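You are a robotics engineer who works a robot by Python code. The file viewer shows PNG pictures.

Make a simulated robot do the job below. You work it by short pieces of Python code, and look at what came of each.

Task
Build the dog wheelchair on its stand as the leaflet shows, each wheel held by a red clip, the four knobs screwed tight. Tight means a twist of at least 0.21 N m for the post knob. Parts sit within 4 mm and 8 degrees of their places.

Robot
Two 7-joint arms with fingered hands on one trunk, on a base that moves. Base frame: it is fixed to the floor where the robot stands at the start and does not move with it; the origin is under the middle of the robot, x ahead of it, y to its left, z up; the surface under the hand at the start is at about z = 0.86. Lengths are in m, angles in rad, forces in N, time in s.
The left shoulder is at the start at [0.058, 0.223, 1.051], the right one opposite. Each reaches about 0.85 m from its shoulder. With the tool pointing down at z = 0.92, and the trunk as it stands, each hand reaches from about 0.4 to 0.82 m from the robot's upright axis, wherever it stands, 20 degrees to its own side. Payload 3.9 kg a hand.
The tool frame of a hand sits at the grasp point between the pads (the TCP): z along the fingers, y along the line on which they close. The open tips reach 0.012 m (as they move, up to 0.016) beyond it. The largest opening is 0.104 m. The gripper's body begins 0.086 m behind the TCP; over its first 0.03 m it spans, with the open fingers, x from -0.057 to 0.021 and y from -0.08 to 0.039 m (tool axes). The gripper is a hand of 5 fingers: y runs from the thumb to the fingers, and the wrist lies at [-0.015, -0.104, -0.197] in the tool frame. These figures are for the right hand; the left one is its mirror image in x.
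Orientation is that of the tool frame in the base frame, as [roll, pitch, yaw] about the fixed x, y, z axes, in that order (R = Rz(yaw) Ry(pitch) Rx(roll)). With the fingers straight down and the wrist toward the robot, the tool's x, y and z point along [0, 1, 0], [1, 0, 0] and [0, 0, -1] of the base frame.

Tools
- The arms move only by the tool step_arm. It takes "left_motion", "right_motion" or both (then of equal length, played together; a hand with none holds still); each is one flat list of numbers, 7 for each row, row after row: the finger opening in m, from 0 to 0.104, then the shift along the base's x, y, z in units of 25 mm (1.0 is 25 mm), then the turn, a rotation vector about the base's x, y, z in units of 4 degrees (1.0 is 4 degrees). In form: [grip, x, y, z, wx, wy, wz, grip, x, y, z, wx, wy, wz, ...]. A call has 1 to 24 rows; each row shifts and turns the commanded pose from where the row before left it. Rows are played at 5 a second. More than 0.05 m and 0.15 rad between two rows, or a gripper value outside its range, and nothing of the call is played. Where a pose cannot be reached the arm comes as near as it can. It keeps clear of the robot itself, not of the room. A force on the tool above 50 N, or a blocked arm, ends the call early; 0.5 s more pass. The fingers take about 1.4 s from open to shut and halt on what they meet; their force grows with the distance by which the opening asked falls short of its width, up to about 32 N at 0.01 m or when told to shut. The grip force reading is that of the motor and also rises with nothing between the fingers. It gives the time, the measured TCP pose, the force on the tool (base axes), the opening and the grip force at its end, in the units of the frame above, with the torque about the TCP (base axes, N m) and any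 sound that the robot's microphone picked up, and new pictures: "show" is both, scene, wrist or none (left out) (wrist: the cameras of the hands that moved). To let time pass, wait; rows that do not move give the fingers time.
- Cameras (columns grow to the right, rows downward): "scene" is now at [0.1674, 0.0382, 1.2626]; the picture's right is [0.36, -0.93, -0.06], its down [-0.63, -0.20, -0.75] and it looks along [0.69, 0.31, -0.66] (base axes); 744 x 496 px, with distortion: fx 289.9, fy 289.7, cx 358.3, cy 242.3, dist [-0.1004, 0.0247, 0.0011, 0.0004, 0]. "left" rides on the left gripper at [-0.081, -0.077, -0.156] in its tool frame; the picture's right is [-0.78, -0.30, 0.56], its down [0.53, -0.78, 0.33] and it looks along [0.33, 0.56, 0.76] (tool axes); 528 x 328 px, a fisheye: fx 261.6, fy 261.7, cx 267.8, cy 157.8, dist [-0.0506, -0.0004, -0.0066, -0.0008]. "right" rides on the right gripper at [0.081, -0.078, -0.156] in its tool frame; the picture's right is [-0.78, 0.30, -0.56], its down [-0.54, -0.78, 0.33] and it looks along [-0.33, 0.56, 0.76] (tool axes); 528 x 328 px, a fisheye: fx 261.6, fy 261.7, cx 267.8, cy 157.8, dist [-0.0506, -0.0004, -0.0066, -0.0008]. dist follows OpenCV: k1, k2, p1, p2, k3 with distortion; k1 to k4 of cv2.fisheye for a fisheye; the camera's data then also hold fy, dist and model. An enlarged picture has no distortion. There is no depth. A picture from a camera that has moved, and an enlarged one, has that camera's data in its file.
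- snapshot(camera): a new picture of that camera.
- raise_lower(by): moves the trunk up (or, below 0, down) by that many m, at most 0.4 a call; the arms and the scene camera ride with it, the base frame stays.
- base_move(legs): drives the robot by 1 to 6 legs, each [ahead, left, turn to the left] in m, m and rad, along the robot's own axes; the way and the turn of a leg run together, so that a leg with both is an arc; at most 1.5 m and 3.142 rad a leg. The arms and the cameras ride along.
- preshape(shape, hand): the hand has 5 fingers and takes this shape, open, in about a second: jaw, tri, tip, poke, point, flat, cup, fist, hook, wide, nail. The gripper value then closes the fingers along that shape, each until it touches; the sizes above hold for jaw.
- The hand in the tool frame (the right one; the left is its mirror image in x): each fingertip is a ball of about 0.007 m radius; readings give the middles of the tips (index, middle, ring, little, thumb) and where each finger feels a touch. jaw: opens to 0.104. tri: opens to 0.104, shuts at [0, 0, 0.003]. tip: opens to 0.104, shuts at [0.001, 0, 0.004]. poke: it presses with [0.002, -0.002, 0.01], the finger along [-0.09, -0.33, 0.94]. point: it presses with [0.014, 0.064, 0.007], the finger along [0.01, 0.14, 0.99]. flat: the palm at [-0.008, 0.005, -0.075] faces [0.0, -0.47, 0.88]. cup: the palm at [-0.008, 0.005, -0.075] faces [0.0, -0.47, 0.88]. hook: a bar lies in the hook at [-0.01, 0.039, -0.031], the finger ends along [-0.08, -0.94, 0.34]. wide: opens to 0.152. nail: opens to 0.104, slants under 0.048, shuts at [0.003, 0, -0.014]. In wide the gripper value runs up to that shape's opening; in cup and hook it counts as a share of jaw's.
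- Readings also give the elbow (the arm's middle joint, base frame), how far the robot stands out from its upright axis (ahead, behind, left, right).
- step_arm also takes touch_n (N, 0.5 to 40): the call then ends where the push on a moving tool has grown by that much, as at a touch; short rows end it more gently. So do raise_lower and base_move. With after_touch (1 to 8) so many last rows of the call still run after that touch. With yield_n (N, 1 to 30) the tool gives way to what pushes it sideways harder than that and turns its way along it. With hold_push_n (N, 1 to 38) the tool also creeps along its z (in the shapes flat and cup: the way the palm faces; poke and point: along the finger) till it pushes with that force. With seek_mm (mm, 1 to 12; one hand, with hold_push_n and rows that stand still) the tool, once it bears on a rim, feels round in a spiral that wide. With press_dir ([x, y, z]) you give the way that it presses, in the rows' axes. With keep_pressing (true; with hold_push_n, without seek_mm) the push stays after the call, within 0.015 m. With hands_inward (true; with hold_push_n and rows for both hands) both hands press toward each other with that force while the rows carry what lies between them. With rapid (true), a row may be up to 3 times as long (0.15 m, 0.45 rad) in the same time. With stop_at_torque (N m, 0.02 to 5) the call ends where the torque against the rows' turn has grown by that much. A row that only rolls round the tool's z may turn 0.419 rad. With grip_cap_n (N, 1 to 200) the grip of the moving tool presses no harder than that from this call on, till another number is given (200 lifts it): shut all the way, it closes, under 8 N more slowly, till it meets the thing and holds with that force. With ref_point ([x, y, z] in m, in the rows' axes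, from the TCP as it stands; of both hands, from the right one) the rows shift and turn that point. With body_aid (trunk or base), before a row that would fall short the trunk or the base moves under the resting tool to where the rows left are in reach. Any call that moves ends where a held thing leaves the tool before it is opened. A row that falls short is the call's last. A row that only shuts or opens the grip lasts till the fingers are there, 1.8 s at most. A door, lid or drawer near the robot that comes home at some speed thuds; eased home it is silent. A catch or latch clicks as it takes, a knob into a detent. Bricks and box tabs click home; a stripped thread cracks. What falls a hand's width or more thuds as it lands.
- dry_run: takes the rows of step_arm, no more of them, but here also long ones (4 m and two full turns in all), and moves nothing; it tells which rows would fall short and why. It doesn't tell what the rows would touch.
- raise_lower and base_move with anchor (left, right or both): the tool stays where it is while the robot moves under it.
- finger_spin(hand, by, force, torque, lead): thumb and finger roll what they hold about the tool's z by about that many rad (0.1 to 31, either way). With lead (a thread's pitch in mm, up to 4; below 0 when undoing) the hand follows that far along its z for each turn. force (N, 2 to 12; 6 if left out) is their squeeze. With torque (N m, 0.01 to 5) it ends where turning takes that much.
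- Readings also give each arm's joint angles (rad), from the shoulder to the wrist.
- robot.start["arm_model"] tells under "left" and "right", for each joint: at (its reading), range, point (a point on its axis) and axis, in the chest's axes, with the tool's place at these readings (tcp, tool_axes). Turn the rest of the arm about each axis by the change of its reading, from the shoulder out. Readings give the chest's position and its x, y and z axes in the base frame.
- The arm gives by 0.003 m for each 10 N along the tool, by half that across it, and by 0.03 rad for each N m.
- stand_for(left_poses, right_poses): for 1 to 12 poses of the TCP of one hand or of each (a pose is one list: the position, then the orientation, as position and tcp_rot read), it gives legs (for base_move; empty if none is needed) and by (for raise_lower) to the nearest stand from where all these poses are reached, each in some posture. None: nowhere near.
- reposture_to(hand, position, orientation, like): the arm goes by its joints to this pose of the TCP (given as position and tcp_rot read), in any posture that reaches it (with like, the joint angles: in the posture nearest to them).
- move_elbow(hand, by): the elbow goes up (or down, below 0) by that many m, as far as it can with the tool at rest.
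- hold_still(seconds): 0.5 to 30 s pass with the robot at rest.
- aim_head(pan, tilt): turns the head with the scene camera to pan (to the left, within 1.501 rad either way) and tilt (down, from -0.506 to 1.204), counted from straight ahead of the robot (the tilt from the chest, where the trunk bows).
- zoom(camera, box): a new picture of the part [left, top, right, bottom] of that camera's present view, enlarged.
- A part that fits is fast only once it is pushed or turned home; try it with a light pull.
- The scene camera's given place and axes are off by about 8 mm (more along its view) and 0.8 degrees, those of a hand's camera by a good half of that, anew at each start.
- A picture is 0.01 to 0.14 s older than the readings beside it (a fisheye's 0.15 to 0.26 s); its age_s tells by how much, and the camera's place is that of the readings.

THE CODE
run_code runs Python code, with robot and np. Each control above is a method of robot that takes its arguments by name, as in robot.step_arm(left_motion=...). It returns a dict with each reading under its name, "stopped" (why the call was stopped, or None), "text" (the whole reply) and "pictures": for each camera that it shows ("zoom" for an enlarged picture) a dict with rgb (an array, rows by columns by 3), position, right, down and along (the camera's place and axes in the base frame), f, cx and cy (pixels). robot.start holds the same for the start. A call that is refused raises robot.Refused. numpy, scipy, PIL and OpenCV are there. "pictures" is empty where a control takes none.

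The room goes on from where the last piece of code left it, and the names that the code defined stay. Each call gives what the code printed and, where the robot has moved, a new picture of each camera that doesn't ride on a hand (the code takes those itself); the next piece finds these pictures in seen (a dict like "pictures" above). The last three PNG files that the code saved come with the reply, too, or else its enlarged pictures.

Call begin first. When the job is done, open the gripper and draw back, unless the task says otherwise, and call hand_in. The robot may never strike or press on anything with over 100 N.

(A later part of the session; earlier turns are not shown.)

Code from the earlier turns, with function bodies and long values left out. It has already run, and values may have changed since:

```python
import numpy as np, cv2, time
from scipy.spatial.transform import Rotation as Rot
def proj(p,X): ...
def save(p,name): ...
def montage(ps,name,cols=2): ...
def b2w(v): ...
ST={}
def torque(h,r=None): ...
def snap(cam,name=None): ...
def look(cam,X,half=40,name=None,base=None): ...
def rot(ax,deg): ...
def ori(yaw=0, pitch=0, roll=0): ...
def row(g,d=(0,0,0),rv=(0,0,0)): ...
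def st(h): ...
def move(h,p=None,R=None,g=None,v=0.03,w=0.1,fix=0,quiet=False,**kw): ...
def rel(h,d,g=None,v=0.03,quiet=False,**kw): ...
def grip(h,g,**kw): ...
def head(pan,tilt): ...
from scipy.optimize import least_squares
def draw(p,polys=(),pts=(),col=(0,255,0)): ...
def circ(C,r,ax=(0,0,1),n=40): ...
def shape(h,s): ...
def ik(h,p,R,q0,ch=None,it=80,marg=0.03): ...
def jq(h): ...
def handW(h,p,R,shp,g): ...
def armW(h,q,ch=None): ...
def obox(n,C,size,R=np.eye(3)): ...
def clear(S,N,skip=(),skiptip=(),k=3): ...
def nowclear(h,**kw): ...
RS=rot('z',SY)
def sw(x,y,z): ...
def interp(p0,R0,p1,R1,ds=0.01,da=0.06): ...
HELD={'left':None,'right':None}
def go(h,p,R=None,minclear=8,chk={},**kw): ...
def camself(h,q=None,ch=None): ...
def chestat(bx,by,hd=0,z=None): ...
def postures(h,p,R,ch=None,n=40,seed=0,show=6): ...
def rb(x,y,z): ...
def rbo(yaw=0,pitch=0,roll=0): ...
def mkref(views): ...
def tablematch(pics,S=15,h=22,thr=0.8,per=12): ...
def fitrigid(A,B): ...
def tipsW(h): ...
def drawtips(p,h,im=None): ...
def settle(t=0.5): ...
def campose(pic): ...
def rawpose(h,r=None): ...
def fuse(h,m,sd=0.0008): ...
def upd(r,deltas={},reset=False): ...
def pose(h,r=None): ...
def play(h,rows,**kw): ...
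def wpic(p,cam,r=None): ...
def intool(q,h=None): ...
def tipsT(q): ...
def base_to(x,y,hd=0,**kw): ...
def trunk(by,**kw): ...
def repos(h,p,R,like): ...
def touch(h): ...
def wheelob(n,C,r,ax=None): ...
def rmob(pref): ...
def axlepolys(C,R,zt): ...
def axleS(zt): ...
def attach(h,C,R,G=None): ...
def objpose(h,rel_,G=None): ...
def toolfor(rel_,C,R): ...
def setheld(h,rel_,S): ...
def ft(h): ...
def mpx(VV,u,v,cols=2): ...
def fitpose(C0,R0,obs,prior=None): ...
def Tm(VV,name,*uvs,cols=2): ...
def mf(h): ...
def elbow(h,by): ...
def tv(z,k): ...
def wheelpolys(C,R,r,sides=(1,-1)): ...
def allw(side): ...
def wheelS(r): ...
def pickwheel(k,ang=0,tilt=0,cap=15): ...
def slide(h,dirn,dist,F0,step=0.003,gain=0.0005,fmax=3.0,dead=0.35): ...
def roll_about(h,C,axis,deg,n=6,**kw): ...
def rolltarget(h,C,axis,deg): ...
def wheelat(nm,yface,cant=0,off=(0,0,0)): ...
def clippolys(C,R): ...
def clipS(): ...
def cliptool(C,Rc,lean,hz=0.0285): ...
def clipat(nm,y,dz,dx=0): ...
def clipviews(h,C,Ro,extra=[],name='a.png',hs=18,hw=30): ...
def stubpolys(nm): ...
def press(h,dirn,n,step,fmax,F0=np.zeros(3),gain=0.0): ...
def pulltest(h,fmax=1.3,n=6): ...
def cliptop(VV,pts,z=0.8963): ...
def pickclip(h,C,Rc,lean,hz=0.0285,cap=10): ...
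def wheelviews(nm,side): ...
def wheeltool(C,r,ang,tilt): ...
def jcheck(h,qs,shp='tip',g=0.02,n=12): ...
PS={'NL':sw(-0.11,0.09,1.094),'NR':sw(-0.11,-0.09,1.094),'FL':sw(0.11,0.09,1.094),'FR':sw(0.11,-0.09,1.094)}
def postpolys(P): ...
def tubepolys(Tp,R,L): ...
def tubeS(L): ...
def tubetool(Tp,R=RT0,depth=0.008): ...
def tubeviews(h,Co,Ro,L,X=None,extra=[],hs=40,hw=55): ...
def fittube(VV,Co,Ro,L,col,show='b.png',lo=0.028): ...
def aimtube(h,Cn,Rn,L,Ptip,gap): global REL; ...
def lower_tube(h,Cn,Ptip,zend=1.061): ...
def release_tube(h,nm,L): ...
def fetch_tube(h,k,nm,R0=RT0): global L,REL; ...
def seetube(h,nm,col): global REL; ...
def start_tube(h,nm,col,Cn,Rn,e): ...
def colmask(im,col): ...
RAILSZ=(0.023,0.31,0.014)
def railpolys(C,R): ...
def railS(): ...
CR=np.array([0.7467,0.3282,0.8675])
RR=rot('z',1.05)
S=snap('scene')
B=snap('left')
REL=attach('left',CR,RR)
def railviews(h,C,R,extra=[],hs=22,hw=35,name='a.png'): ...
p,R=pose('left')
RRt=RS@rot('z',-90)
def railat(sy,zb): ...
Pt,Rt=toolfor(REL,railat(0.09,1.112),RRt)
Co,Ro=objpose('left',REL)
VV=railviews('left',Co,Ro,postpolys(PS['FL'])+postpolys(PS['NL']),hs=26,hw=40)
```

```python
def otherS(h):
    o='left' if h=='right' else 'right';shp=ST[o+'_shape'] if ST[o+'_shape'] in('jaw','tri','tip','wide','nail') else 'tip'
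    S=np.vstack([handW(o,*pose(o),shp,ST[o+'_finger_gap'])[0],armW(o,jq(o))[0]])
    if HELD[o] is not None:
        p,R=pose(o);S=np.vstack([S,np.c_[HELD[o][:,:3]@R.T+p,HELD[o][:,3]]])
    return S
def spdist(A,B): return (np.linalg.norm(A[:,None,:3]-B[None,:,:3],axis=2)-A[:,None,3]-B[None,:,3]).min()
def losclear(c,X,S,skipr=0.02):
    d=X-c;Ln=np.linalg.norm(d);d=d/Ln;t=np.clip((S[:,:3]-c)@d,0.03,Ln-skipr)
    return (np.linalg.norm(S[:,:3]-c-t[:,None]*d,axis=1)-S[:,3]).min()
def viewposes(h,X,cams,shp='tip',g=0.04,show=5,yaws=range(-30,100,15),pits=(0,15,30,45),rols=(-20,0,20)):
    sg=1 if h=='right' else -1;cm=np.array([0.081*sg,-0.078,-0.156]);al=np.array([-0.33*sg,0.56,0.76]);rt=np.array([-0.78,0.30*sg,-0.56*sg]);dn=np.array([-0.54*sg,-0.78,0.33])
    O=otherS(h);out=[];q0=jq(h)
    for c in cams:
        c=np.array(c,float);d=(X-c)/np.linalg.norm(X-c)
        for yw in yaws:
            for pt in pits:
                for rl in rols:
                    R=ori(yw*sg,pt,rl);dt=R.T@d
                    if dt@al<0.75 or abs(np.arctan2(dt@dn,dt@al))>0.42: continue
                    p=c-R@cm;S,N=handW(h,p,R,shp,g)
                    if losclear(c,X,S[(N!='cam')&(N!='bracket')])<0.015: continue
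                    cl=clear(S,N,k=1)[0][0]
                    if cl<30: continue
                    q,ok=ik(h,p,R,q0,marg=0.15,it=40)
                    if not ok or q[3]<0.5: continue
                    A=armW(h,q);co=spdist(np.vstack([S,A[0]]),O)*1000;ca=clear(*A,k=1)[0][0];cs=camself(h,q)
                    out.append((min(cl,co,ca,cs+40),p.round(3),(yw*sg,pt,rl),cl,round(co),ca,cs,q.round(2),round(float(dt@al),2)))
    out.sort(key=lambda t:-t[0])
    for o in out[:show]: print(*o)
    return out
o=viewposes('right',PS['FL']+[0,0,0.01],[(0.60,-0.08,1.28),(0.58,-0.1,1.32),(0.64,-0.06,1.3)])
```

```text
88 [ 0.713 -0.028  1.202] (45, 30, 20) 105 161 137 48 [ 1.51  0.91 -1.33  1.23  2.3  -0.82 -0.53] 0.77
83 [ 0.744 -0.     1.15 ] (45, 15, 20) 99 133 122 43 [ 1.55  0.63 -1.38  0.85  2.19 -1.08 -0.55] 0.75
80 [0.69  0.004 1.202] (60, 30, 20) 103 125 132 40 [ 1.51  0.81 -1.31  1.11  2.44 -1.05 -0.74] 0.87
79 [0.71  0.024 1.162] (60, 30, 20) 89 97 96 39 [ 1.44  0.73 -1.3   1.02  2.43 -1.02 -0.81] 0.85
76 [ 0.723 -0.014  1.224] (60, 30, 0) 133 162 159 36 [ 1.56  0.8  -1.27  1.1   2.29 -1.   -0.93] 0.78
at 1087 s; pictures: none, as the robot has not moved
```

```python
go('right',[0.69,0.004,1.202],ori(60,30,20))
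print(jq('right'),camself('right'),nowclear('right'))
def railviews3(h,o,C,R,extra,near=-1):
    settle();S=snap('scene');B=snap(h);B2=snap(o)
    hn=C+R@np.array([0,near*0.115,-0.01]);hf=C+R@np.array([0,-near*0.115,-0.01])
    VV=[look('scene',hn,26,base=S),look(h,hn,40,base=B),look(o,hf,33,base=B2),look(o,hn,33,base=B2)]
    montage([draw(v,railpolys(C,R)+extra) for v in VV],'a.png');save(B2,'b.png');return VV
Co,Ro=objpose('left',REL)
VV=railviews3('left','right',Co,Ro,postpolys(PS['FL'])+postpolys(PS['NL']));montage(VV,'c.png')
```

```text
right p [0.6902 0.0045 1.2025] yaw,pitch,roll 60.1 29.8 20.1 F [-0.3  0.5  1.6] T [-0.01  0.    0.  ] gap 0.0407 gf 0.1
[ 1.421  0.801 -1.155  1.115  2.327 -1.087 -0.695] 40 ([(103, 'A2postR', 'tipT'), (130, 'tubeFR', 'tipT'), (141, 'leaf', 'flange')], [(130, 'leaf', 'fore'), (176, 'A1postR', 'upper'), (197, 'tubeNR', 'upper')])
at 1091 s; pictures: scene, a.png, b.png, c.png
```

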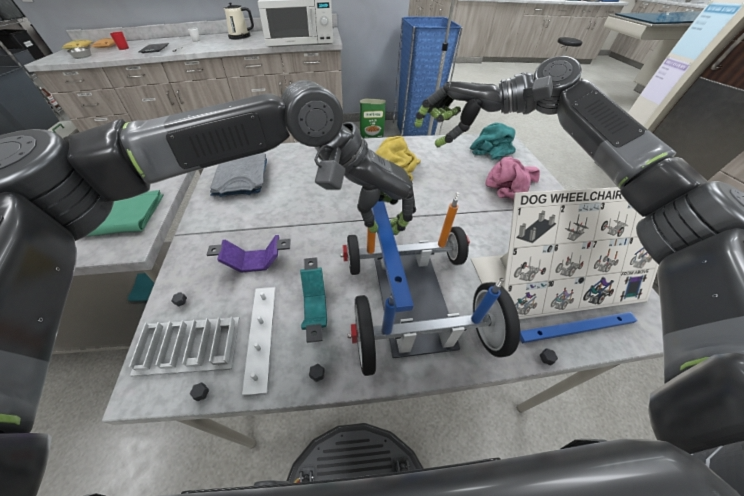

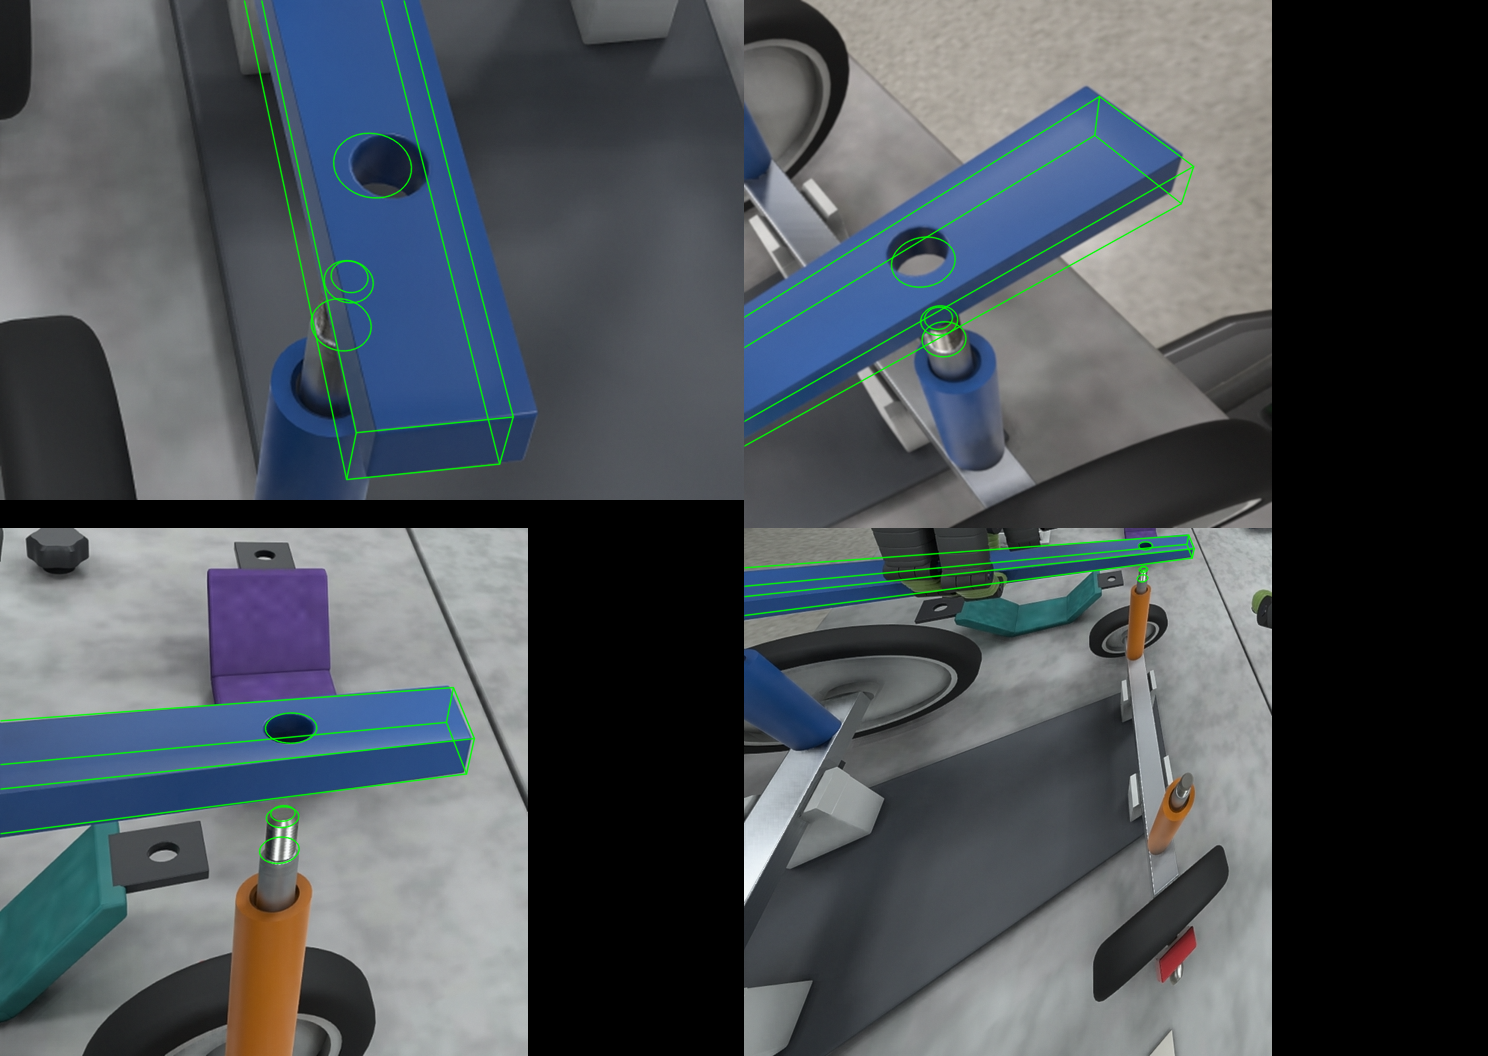

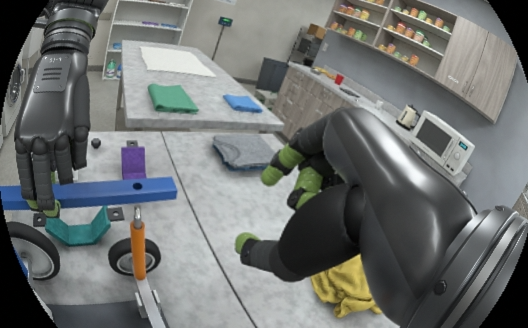

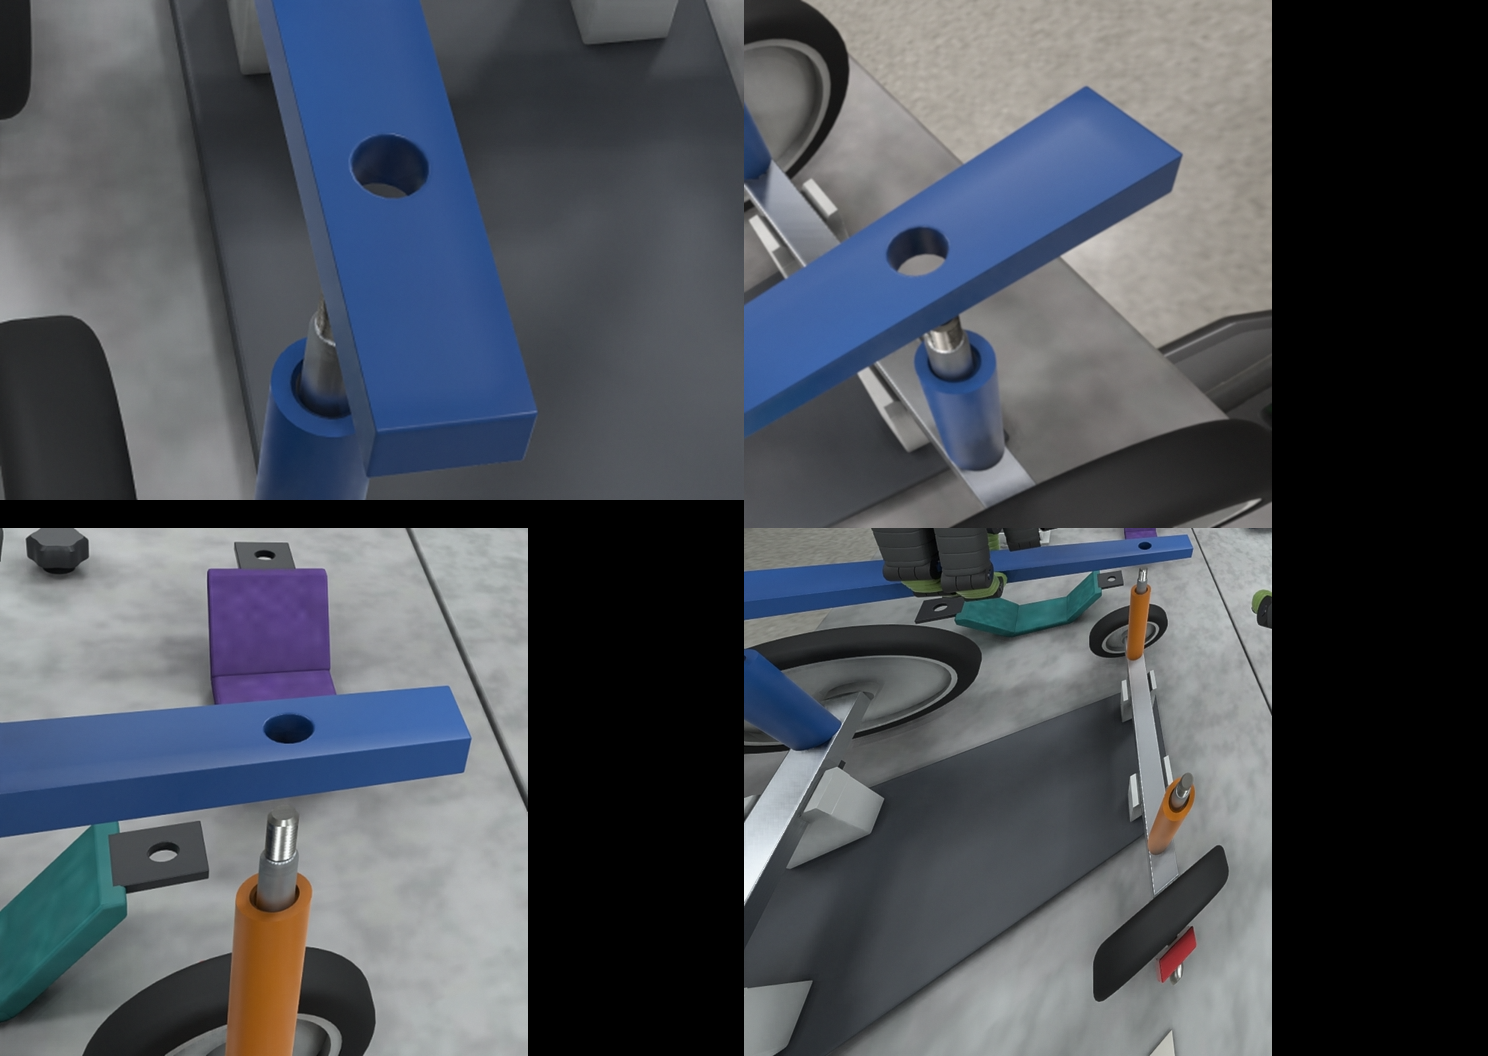

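```python
from scipy.ndimage import map_coordinates
def samp(polys,ds=0.002):
    P=[];Tn=[]
    for L_ in polys:
        L_=np.array(L_,float)
        for a,b in zip(L_[:-1],L_[1:]):
            n=max(1,int(np.linalg.norm(b-a)/ds));t=(np.arange(n)+0.5)/n
            P.append(a+(b-a)*t[:,None]);Tn.append(np.tile((b-a)/np.linalg.norm(b-a),(n,1)))
    return np.vstack(P),np.vstack(Tn)
def edgefit(VV,P,Tn,C,R,srch=(0.004,0.002,0.0012),prior=(0.004,)*3+(0.04,)*3,occl=None,wt=None,thr=2.5):
    G=[cv2.GaussianBlur(v['rgb'].astype(np.float32),(0,0),1.2) for v in VV];C0,R0=np.array(C,float),R;x=np.zeros(6)
    def ps(x): return C0+x[:3],Rot.from_rotvec(x[3:]).as_matrix()@R0
    for sr in srch:
        C,R=ps(x);X=C+P@R.T;D=[]
        for v,g in zip(VV,G):
            dep=(X-v['position'])@v['along'];u=proj(v,X);t=proj(v,X+Tn@R.T*0.0003)-u;t/=np.linalg.norm(t,axis=1)[:,None]+1e-9;n=np.c_[-t[:,1],t[:,0]]
            H,W_=g.shape[:2];ok=(dep>0.03)&(u[:,0]>5)&(u[:,1]>5)&(u[:,0]<W_-5)&(u[:,1]<H-5)
            if occl is not None:
                for i in np.nonzero(ok)[0]:
                    if losclear(v['position'],X[i],occl,0.003)<0.002: ok[i]=False
            idx=np.nonzero(ok)[0]
            if len(idx)==0: D.append(None);continue
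            sc=v['f']/np.median(dep[idx]);m=int(max(3,sr*sc));s=np.arange(-m,m+1)
            U=u[idx,None,:]+n[idx,None,:]*s[None,:,None]
            I=np.stack([map_coordinates(g[...,c],[U[...,1],U[...,0]],order=1,mode='nearest') for c in range(3)],-1)
            gr=np.linalg.norm(np.gradient(I,axis=1),axis=2);gr2=np.minimum(gr,12)*(1-0.3*np.abs(s)/m)+0.02*gr
            pk=np.zeros_like(gr,bool);pk[:,1:-1]=(gr[:,1:-1]>=gr[:,:-2])&(gr[:,1:-1]>=gr[:,2:]);j=(gr2*pk).argmax(1);k=np.arange(len(idx));good=(gr[k,j]>thr)&pk[k,j]
            j=np.clip(j,1,len(s)-2);a,b,c=gr[k,j-1],gr[k,j],gr[k,j+1];off=s[j]+np.clip(0.5*(a-c)/(a-2*b+c-1e-9),-1,1)
            D.append((idx[good],(u[idx]+n[idx]*off[:,None])[good],n[idx][good],sc))
        def f(x):
            C,R=ps(x);X=C+P@R.T;e=[]
            for v,d in zip(VV,D):
                if d is not None and len(d[0])>1: e.append(((proj(v,X[d[0]])-d[1])*d[2]).sum(1)/d[3]*1000)
            return np.concatenate(e+[x/np.array(prior)*0.5])
        s_=least_squares(f,x,x_scale=[0.001]*3+[0.01]*3,loss='cauchy',f_scale=sr*250);x=s_.x
    print(' edgefit dC',(x[:3]*1000).round(1),'drot',np.degrees(x[3:]).round(2),'n',[0 if d is None else len(d[0]) for d in D],'res',np.median(np.abs(s_.fun)).round(2))
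    return ps(x)
def railmodel():
    a,b,c=0.0117,0.155,0.007
    return samp([np.array([[a,b,c],[-a,b,c],[-a,-b,c],[a,-b,c],[a,b,c]])],0.003),samp([circ((0,s*0.11,c),0.006) for s in(1,-1)])
(_p1,_t1),(_p2,_t2)=railmodel();RP=np.vstack([_p1,_p2]);RTn=np.vstack([_t1,_t2])
def handocc(h):
    shp=ST[h+'_shape'];S,N=handW(h,*pose(h),shp if shp in('jaw','tri','tip','wide','nail') else 'tip',ST[h+'_finger_gap']);return S[(N!='cam')&(N!='bracket')]
Cn,Rn=edgefit(VV[:3],RP,RTn,Co,Ro,occl=handocc('left'))
def holes(C,R,z=-0.007,d=0.11): return [C+R@np.array([0,s*d,z]) for s in(1,-1)]
print([(H-PS[k]).round(4) for H,k in zip(holes(Cn,Rn),('FL','NL'))])
montage([draw(v,railpolys(Cn,Rn)) for v in VV],'a.png')
TP,TT=samp([circ((0,0,-0.033),0.0098),circ((0,0,-0.015),0.005)])
```

```text
edgefit dC [-0.5 -1.2 -0.2] drot [-0.03  0.16  0.81] n [97, 104, 114] res 0.12
[array([-0.0005,  0.0006,  0.0174]), array([-0.0003, -0.0032,  0.018 ])]
at 1091 s; pictures: a.png
```

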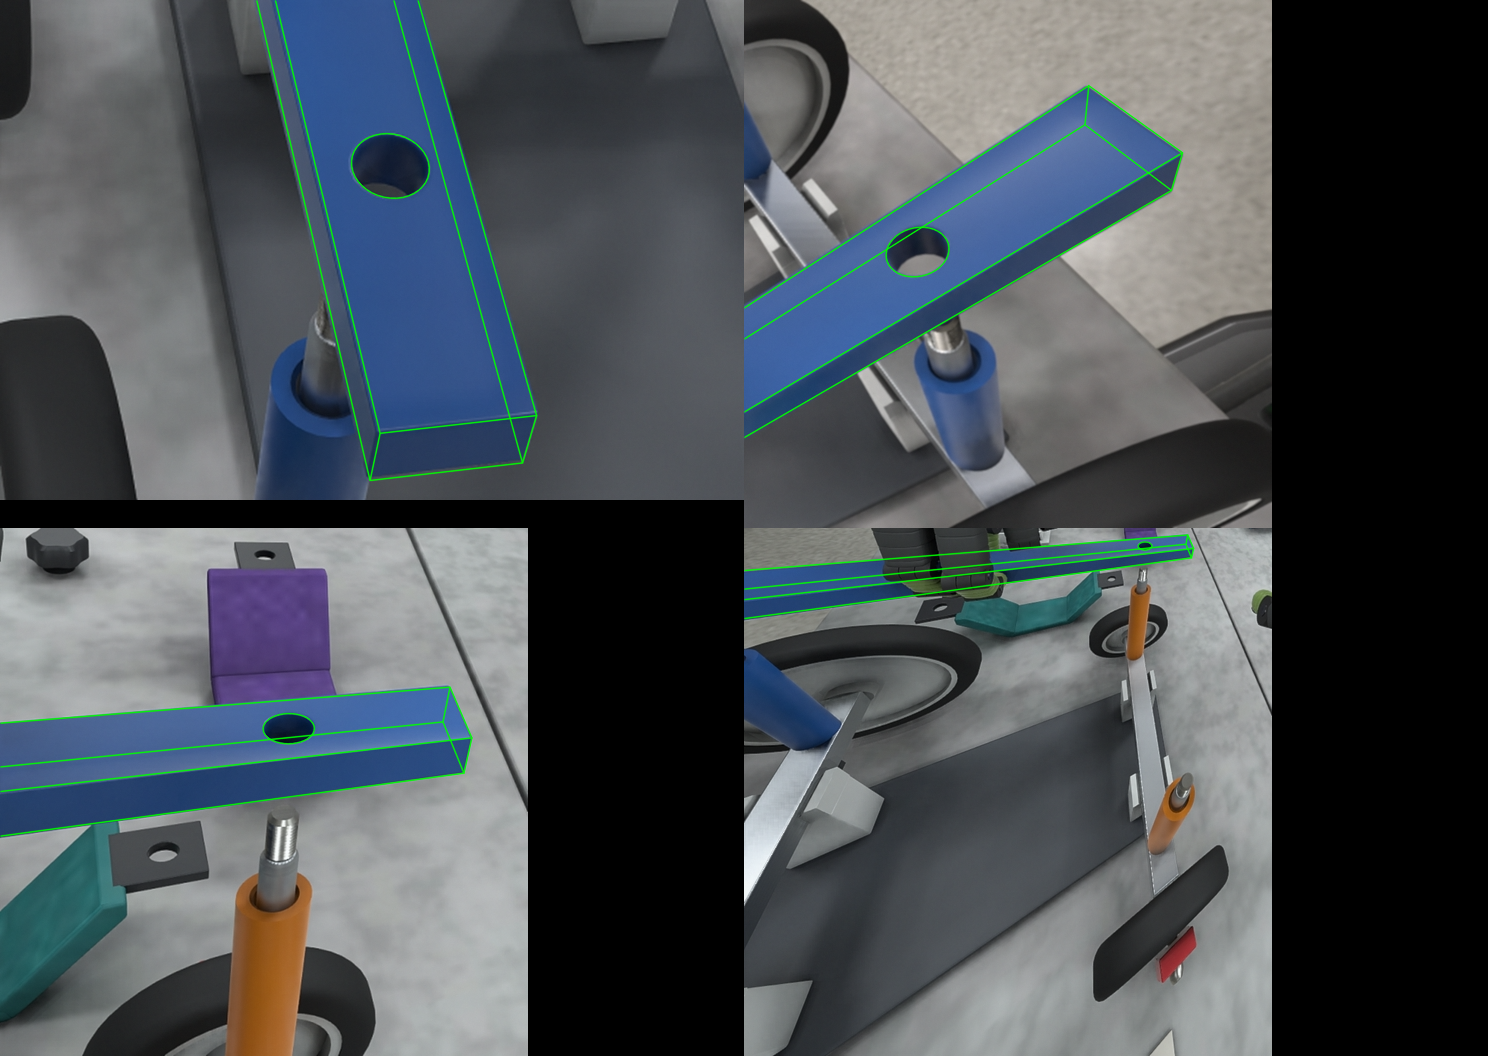

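```python
PS['NL']=PS['NL']+[0,0.0004,0]
def railtarget(kf,kn,zb,sgn=1):
    d=(PS[kf]-PS[kn])*sgn;R=rot('z',np.degrees(np.arctan2(d[1],d[0]))-90);C=(PS[kf]+PS[kn])/2;C[2]=zb+0.007;return C,R
def seerail(h,o,kf,kn,sgn=1,upd_=True):
    global REL,VV
    Co,Ro=objpose(h,REL);ex=postpolys(PS[kf])+postpolys(PS[kn])
    VV=railviews3(h,o,Co,Ro,ex,near=-sgn)[:3]
    Cn,Rn=edgefit(VV,RP,RTn,Co,Ro,occl=handocc(h))
    e=[H-PS[k] for H,k in zip(holes(Cn,Rn)[::sgn],(kf,kn))];print(' far',(e[0]*1000).round(1),'near',(e[1]*1000).round(1),mf(h))
    if upd_: REL=attach(h,Cn,Rn)
    montage([draw(v,railpolys(Cn,Rn)+ex) for v in VV],'a.png');return e
REL=attach('left',Cn,Rn)
move('left',*toolfor(REL,*railtarget('FL','NL',1.099)),v=0.005,quiet=True)
e=seerail('left','right','FL','NL')
```

```text
edgefit dC [0.3 0.  0.5] drot [-0.07 -0.03 -0.09] n [97, 104, 116] res 0.13
 far [0.2 0.4 5. ] near [0.2 0.  6.2] [-0.16  0.   -1.14]
at 1092 s; pictures: scene, b.png, a.png
```

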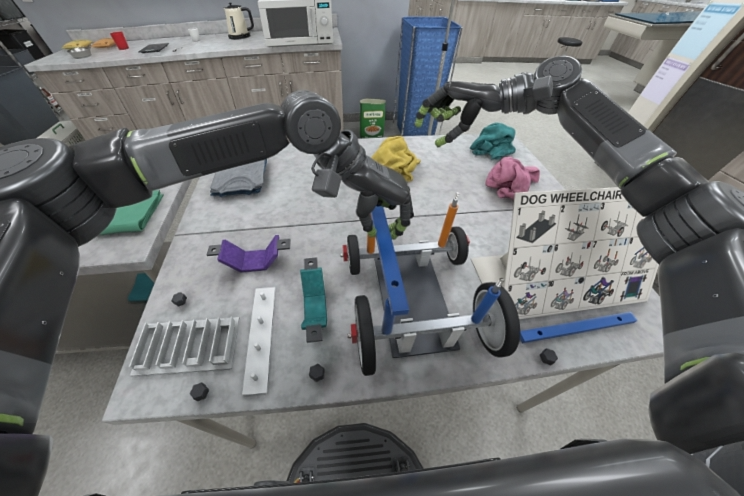

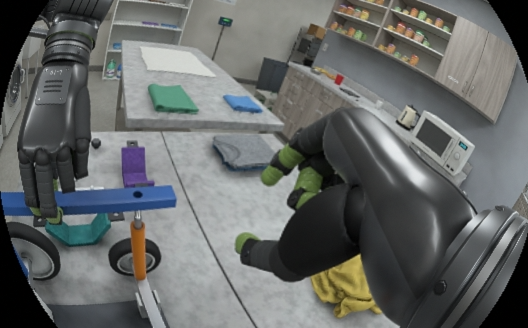

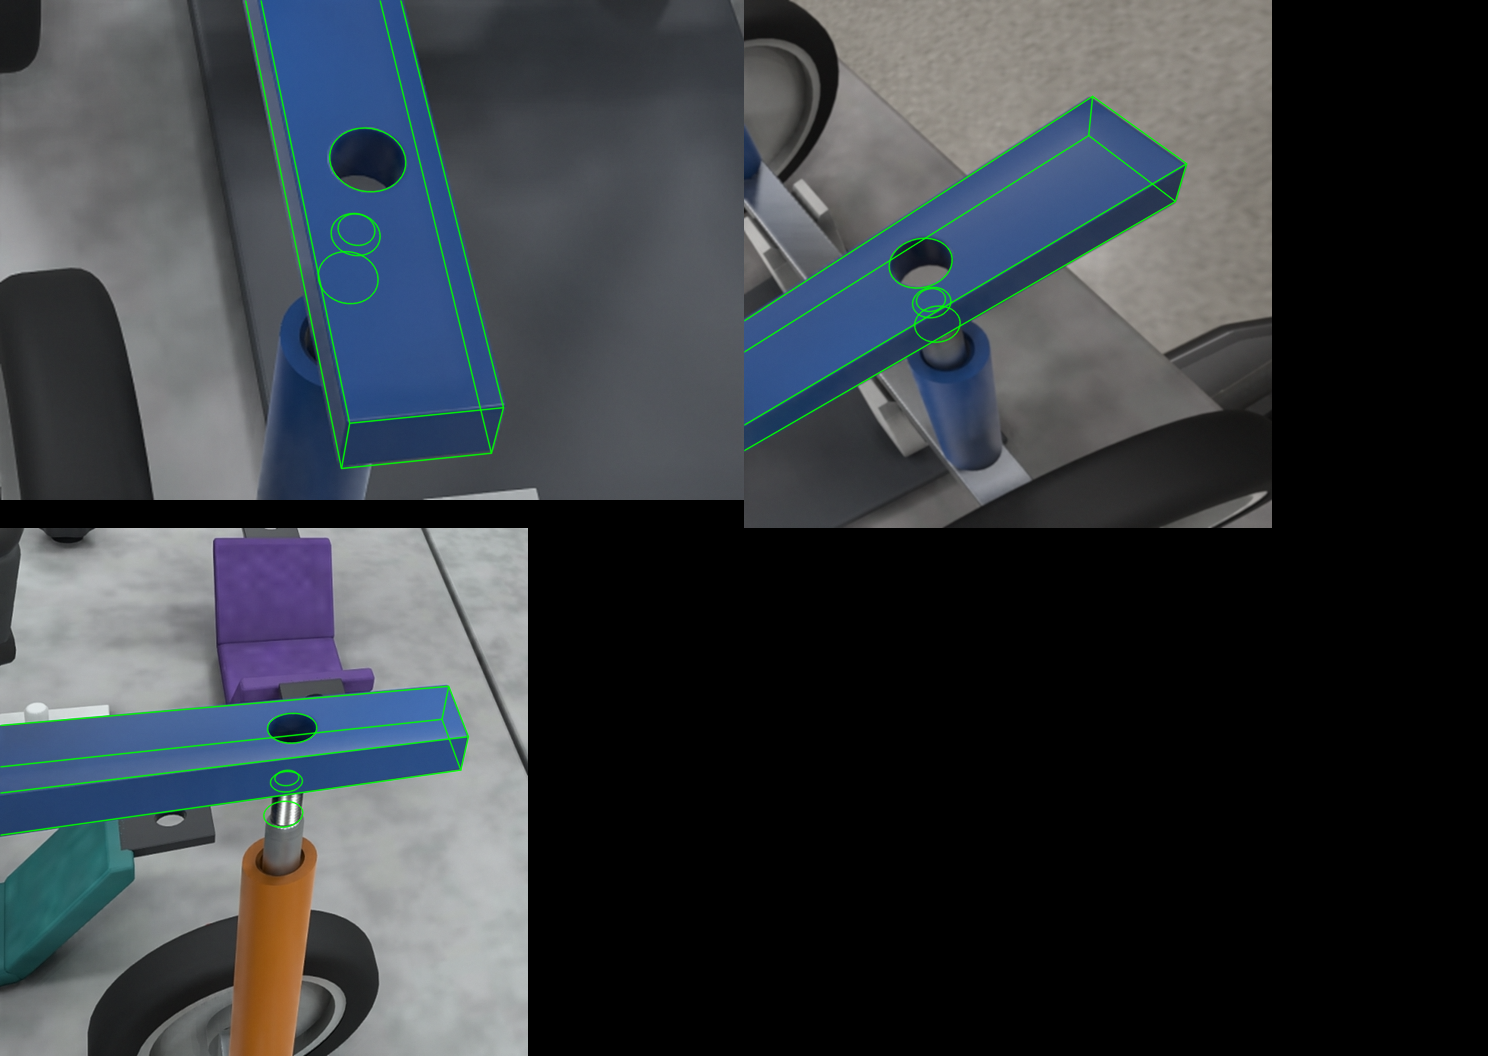

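```python
for i in range(3):
    play('left',[row(0,(0,0,-0.0025))]*2+[row(0)]*3);F=mf('left');print(F,torque('left').round(2))
    if F[2]>0: break
e=seerail('left','right','FL','NL')
if abs(e[0][2]-e[1][2])<0.003 and F[2]<0:
    for i in range(3):
        play('left',[row(0,(0,0,-0.002))]*2+[row(0)]*3);F=mf('left');print(F,torque('left').round(2))
        if F[2]>0: break
    e=seerail('left','right','FL','NL')
```

```text
[-0.01  0.37 -1.1 ] [-0.02  0.01  0.02]
[-0.25  0.09 -1.3 ] [0.01 0.02 0.  ]
[ 0.09 -0.24 -1.13] [0.   0.01 0.01]
 edgefit dC [ 0.4 -0.3  0. ] drot [-0.55  0.06 -0.06] n [97, 104, 118] res 0.14
 far [ 1.   0.1 -9.5] near [ 1.  -0.1 -8.1] [-0.11 -0.24 -1.71]
[-0.06  0.06 -1.16] [-0.03 -0.   -0.03]
[-0.17 -0.02 -1.05] [-0.01 -0.02 -0.01]
[-0.45 -0.33 -1.39] [0.01 0.01 0.01]
 edgefit dC [ 0.  -0.1 -1.4] drot [1.66 0.21 0.01] n [94, 98, 116] res 0.15
 far [  0.9   0.9 -23.2] near [  0.9   0.7 -21.1] [-0.1  -0.26 -1.51]
at 1100 s; pictures: scene, b.png, a.png
```

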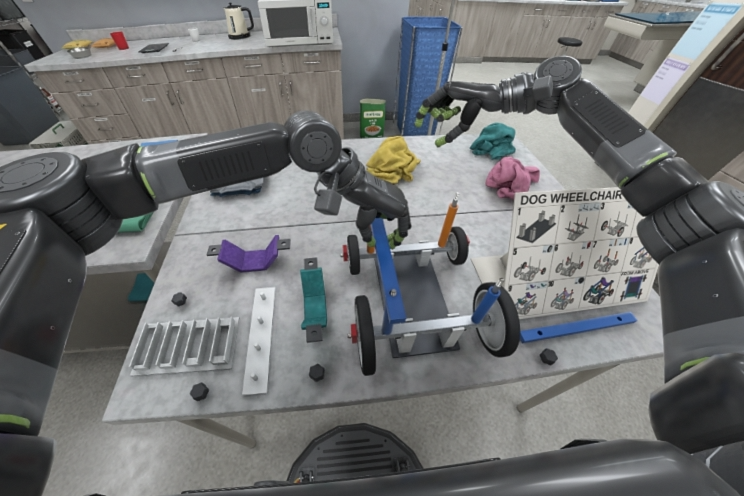

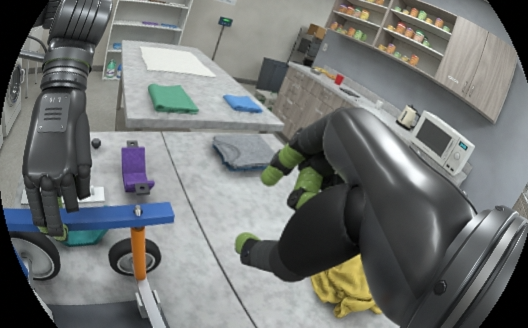

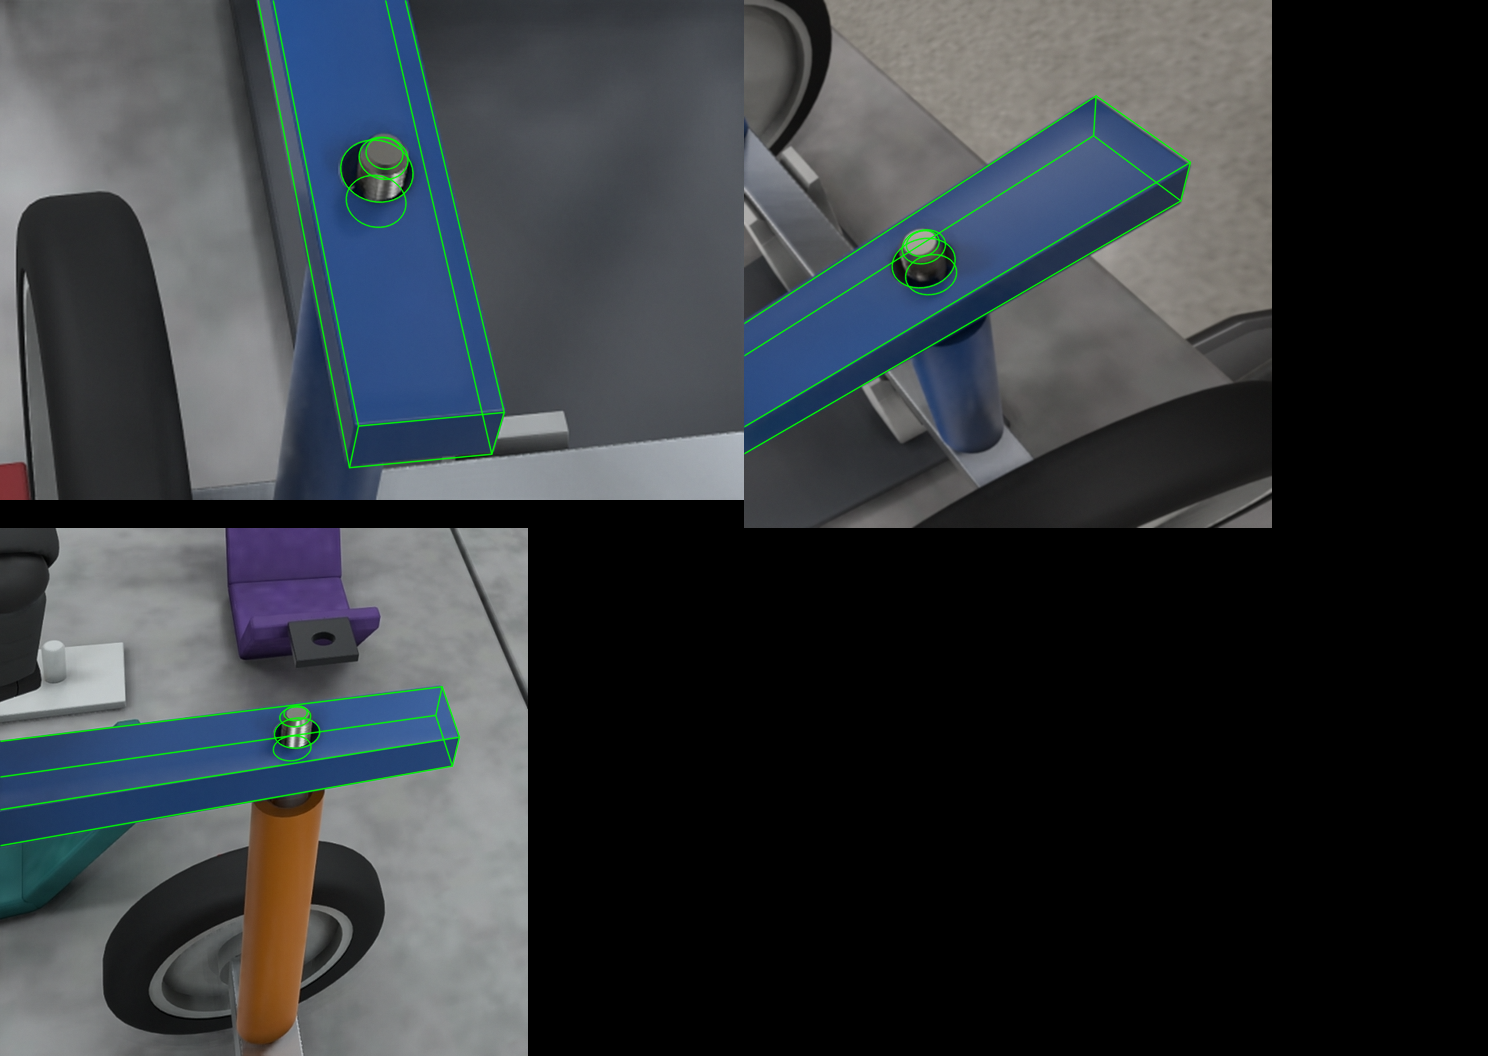

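```python
play('left',[row(0,(-0.0003,-0.0002,-0.003))]*2+[row(0)]*3);print(mf('left'))
for i in range(7):
    play('left',[row(0,(0,0,-0.0015))]+[row(0)]*3);F=mf('left');print(F,torque('left').round(2))
    if F[2]>0.8: break
grip('left',0.04)
Cl,Rl=railtarget('FL','NL',1.061)
REL=attach('left',Cl,Rl)
e=seerail('left','right','FL','NL')
```

```text
[-0.12  0.06 -1.18]
[-0.79 -0.09 -1.45] [ 0.01 -0.   -0.02]
[ 0.09  0.18 -1.28] [-0.    0.02 -0.02]
[-0.21 -0.19 -1.51] [ 0.01  0.02 -0.05]
[-0.29 -0.13 -1.31] [-0.01  0.    0.01]
[ 0.14 -0.52 -0.46] [-0.01  0.01 -0.02]
[-0.3  -0.14  1.95] [0.   0.01 0.  ]
left p [0.5145 0.1194 1.0702] yaw,pitch,roll -89.4 0.1 -0.1 F [-0.5 -0.9  0.8] T [-0.   -0.01 -0.02] gap 0.0395 gf 0.1
 edgefit dC [ 0.4 -0.3 -1.8] drot [ 0.12  0.19 -0.4 ] n [97, 97, 113] res 0.18
 far [  0.3  -1.  -35.1] near [  0.3   0.5 -34.4] [-0.04 -0.09 -0.2 ]
at 1109 s; pictures: scene, b.png, a.png
```

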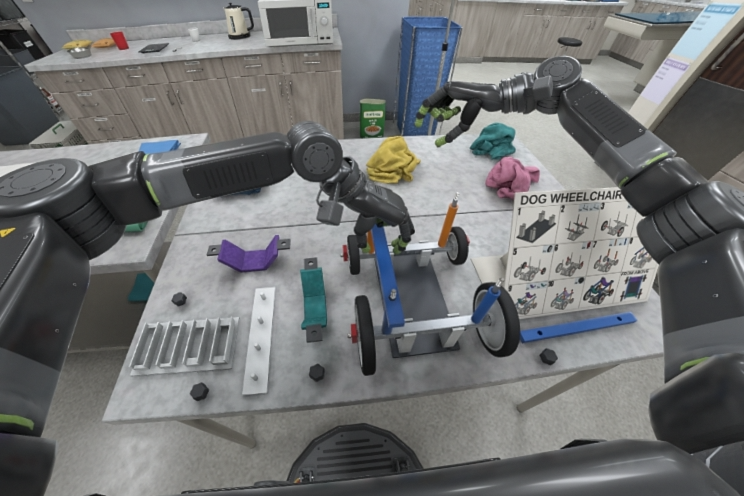

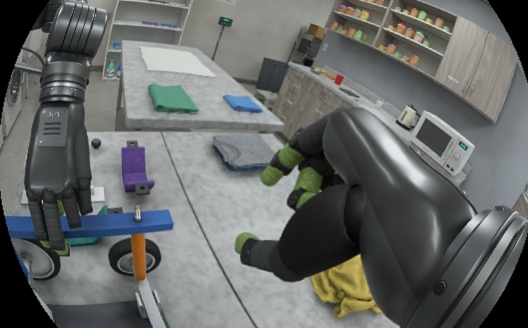

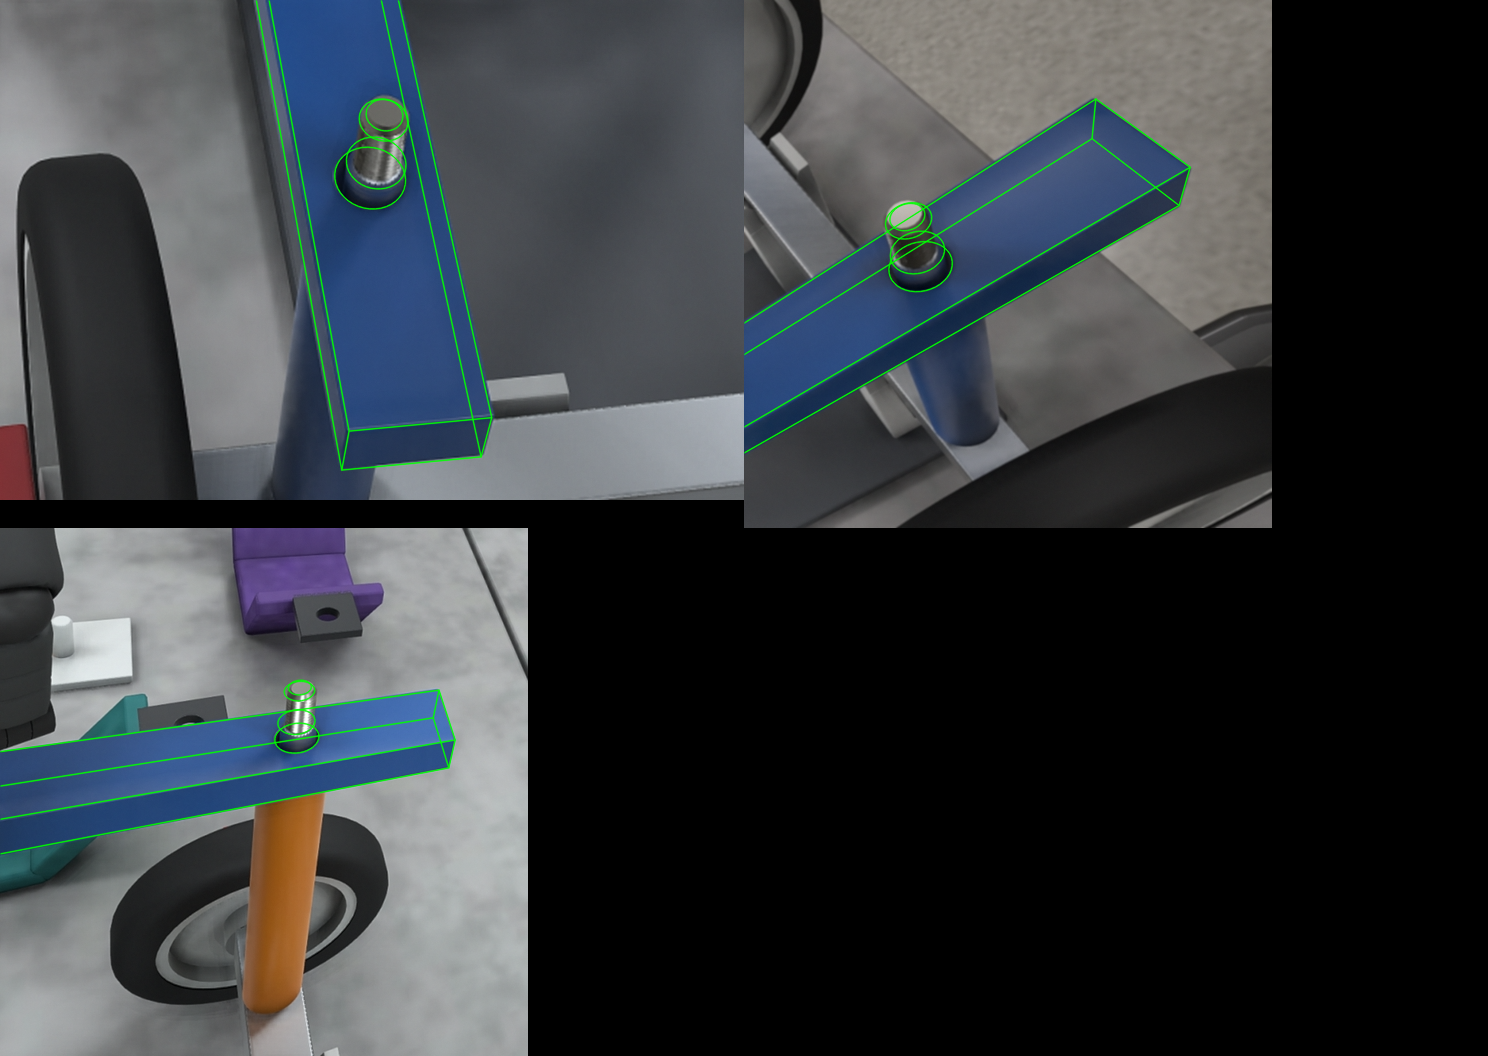

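```python
HELD['left']=None
rel('left',(0,0,0.05),v=0.012,quiet=True)
Cl,Rl=railtarget('FL','NL',1.0595);obox('railLon',Cl,RAILSZ,Rl)
p,R=pose('left');go('left',[p[0],p[1]+0.05,1.22],R,quiet=True)
go('left',rb(0.38,0.3,1.28),rbo(-30),quiet=True)
go('right',[0.55,-0.1,1.25],ori(35,10,0),quiet=True)
go('right',rb(0.38,-0.33,1.28),rbo(15),quiet=True)
shape('right','tri');grip('right',0.04)
base_to(-0.03,-0.14,0)
head(-0.3,0.85)
go('right',[0.36,-0.37,1.08],ori(2),quiet=True)
print(jq('right'),b2w(ST['right_elbow']),nowclear('right'))
CR=np.array([0.40,-0.352,0.8675]);RR=rot('z',2.5)
VV=railviews('right',CR,RR,hs=22,hw=40)
```

```text
right p [ 0.4781 -0.128   1.2804] yaw,pitch,roll 15.4 0.1 0.3 F [-0.2  0.3 -0.9] T [-0.01 -0.03  0.02] gap 0.0402 gf 0.0
base [-0.0319 -0.1333] 0.1 None
[ 1.457  1.22  -1.431  2.356  0.979 -1.339  1.157] [ 0.1143 -0.6514  1.2636] ([(144, 'leaf', 'tipF'), (168, 'leafgusset', 'tipF'), (192, 'railR', 'tipF')], [(328, 'leaf', 'fore'), (347, 'leafgusset', 'fore'), (358, 'wNR', 'fore')])
at 1130 s; pictures: scene, a.png
```

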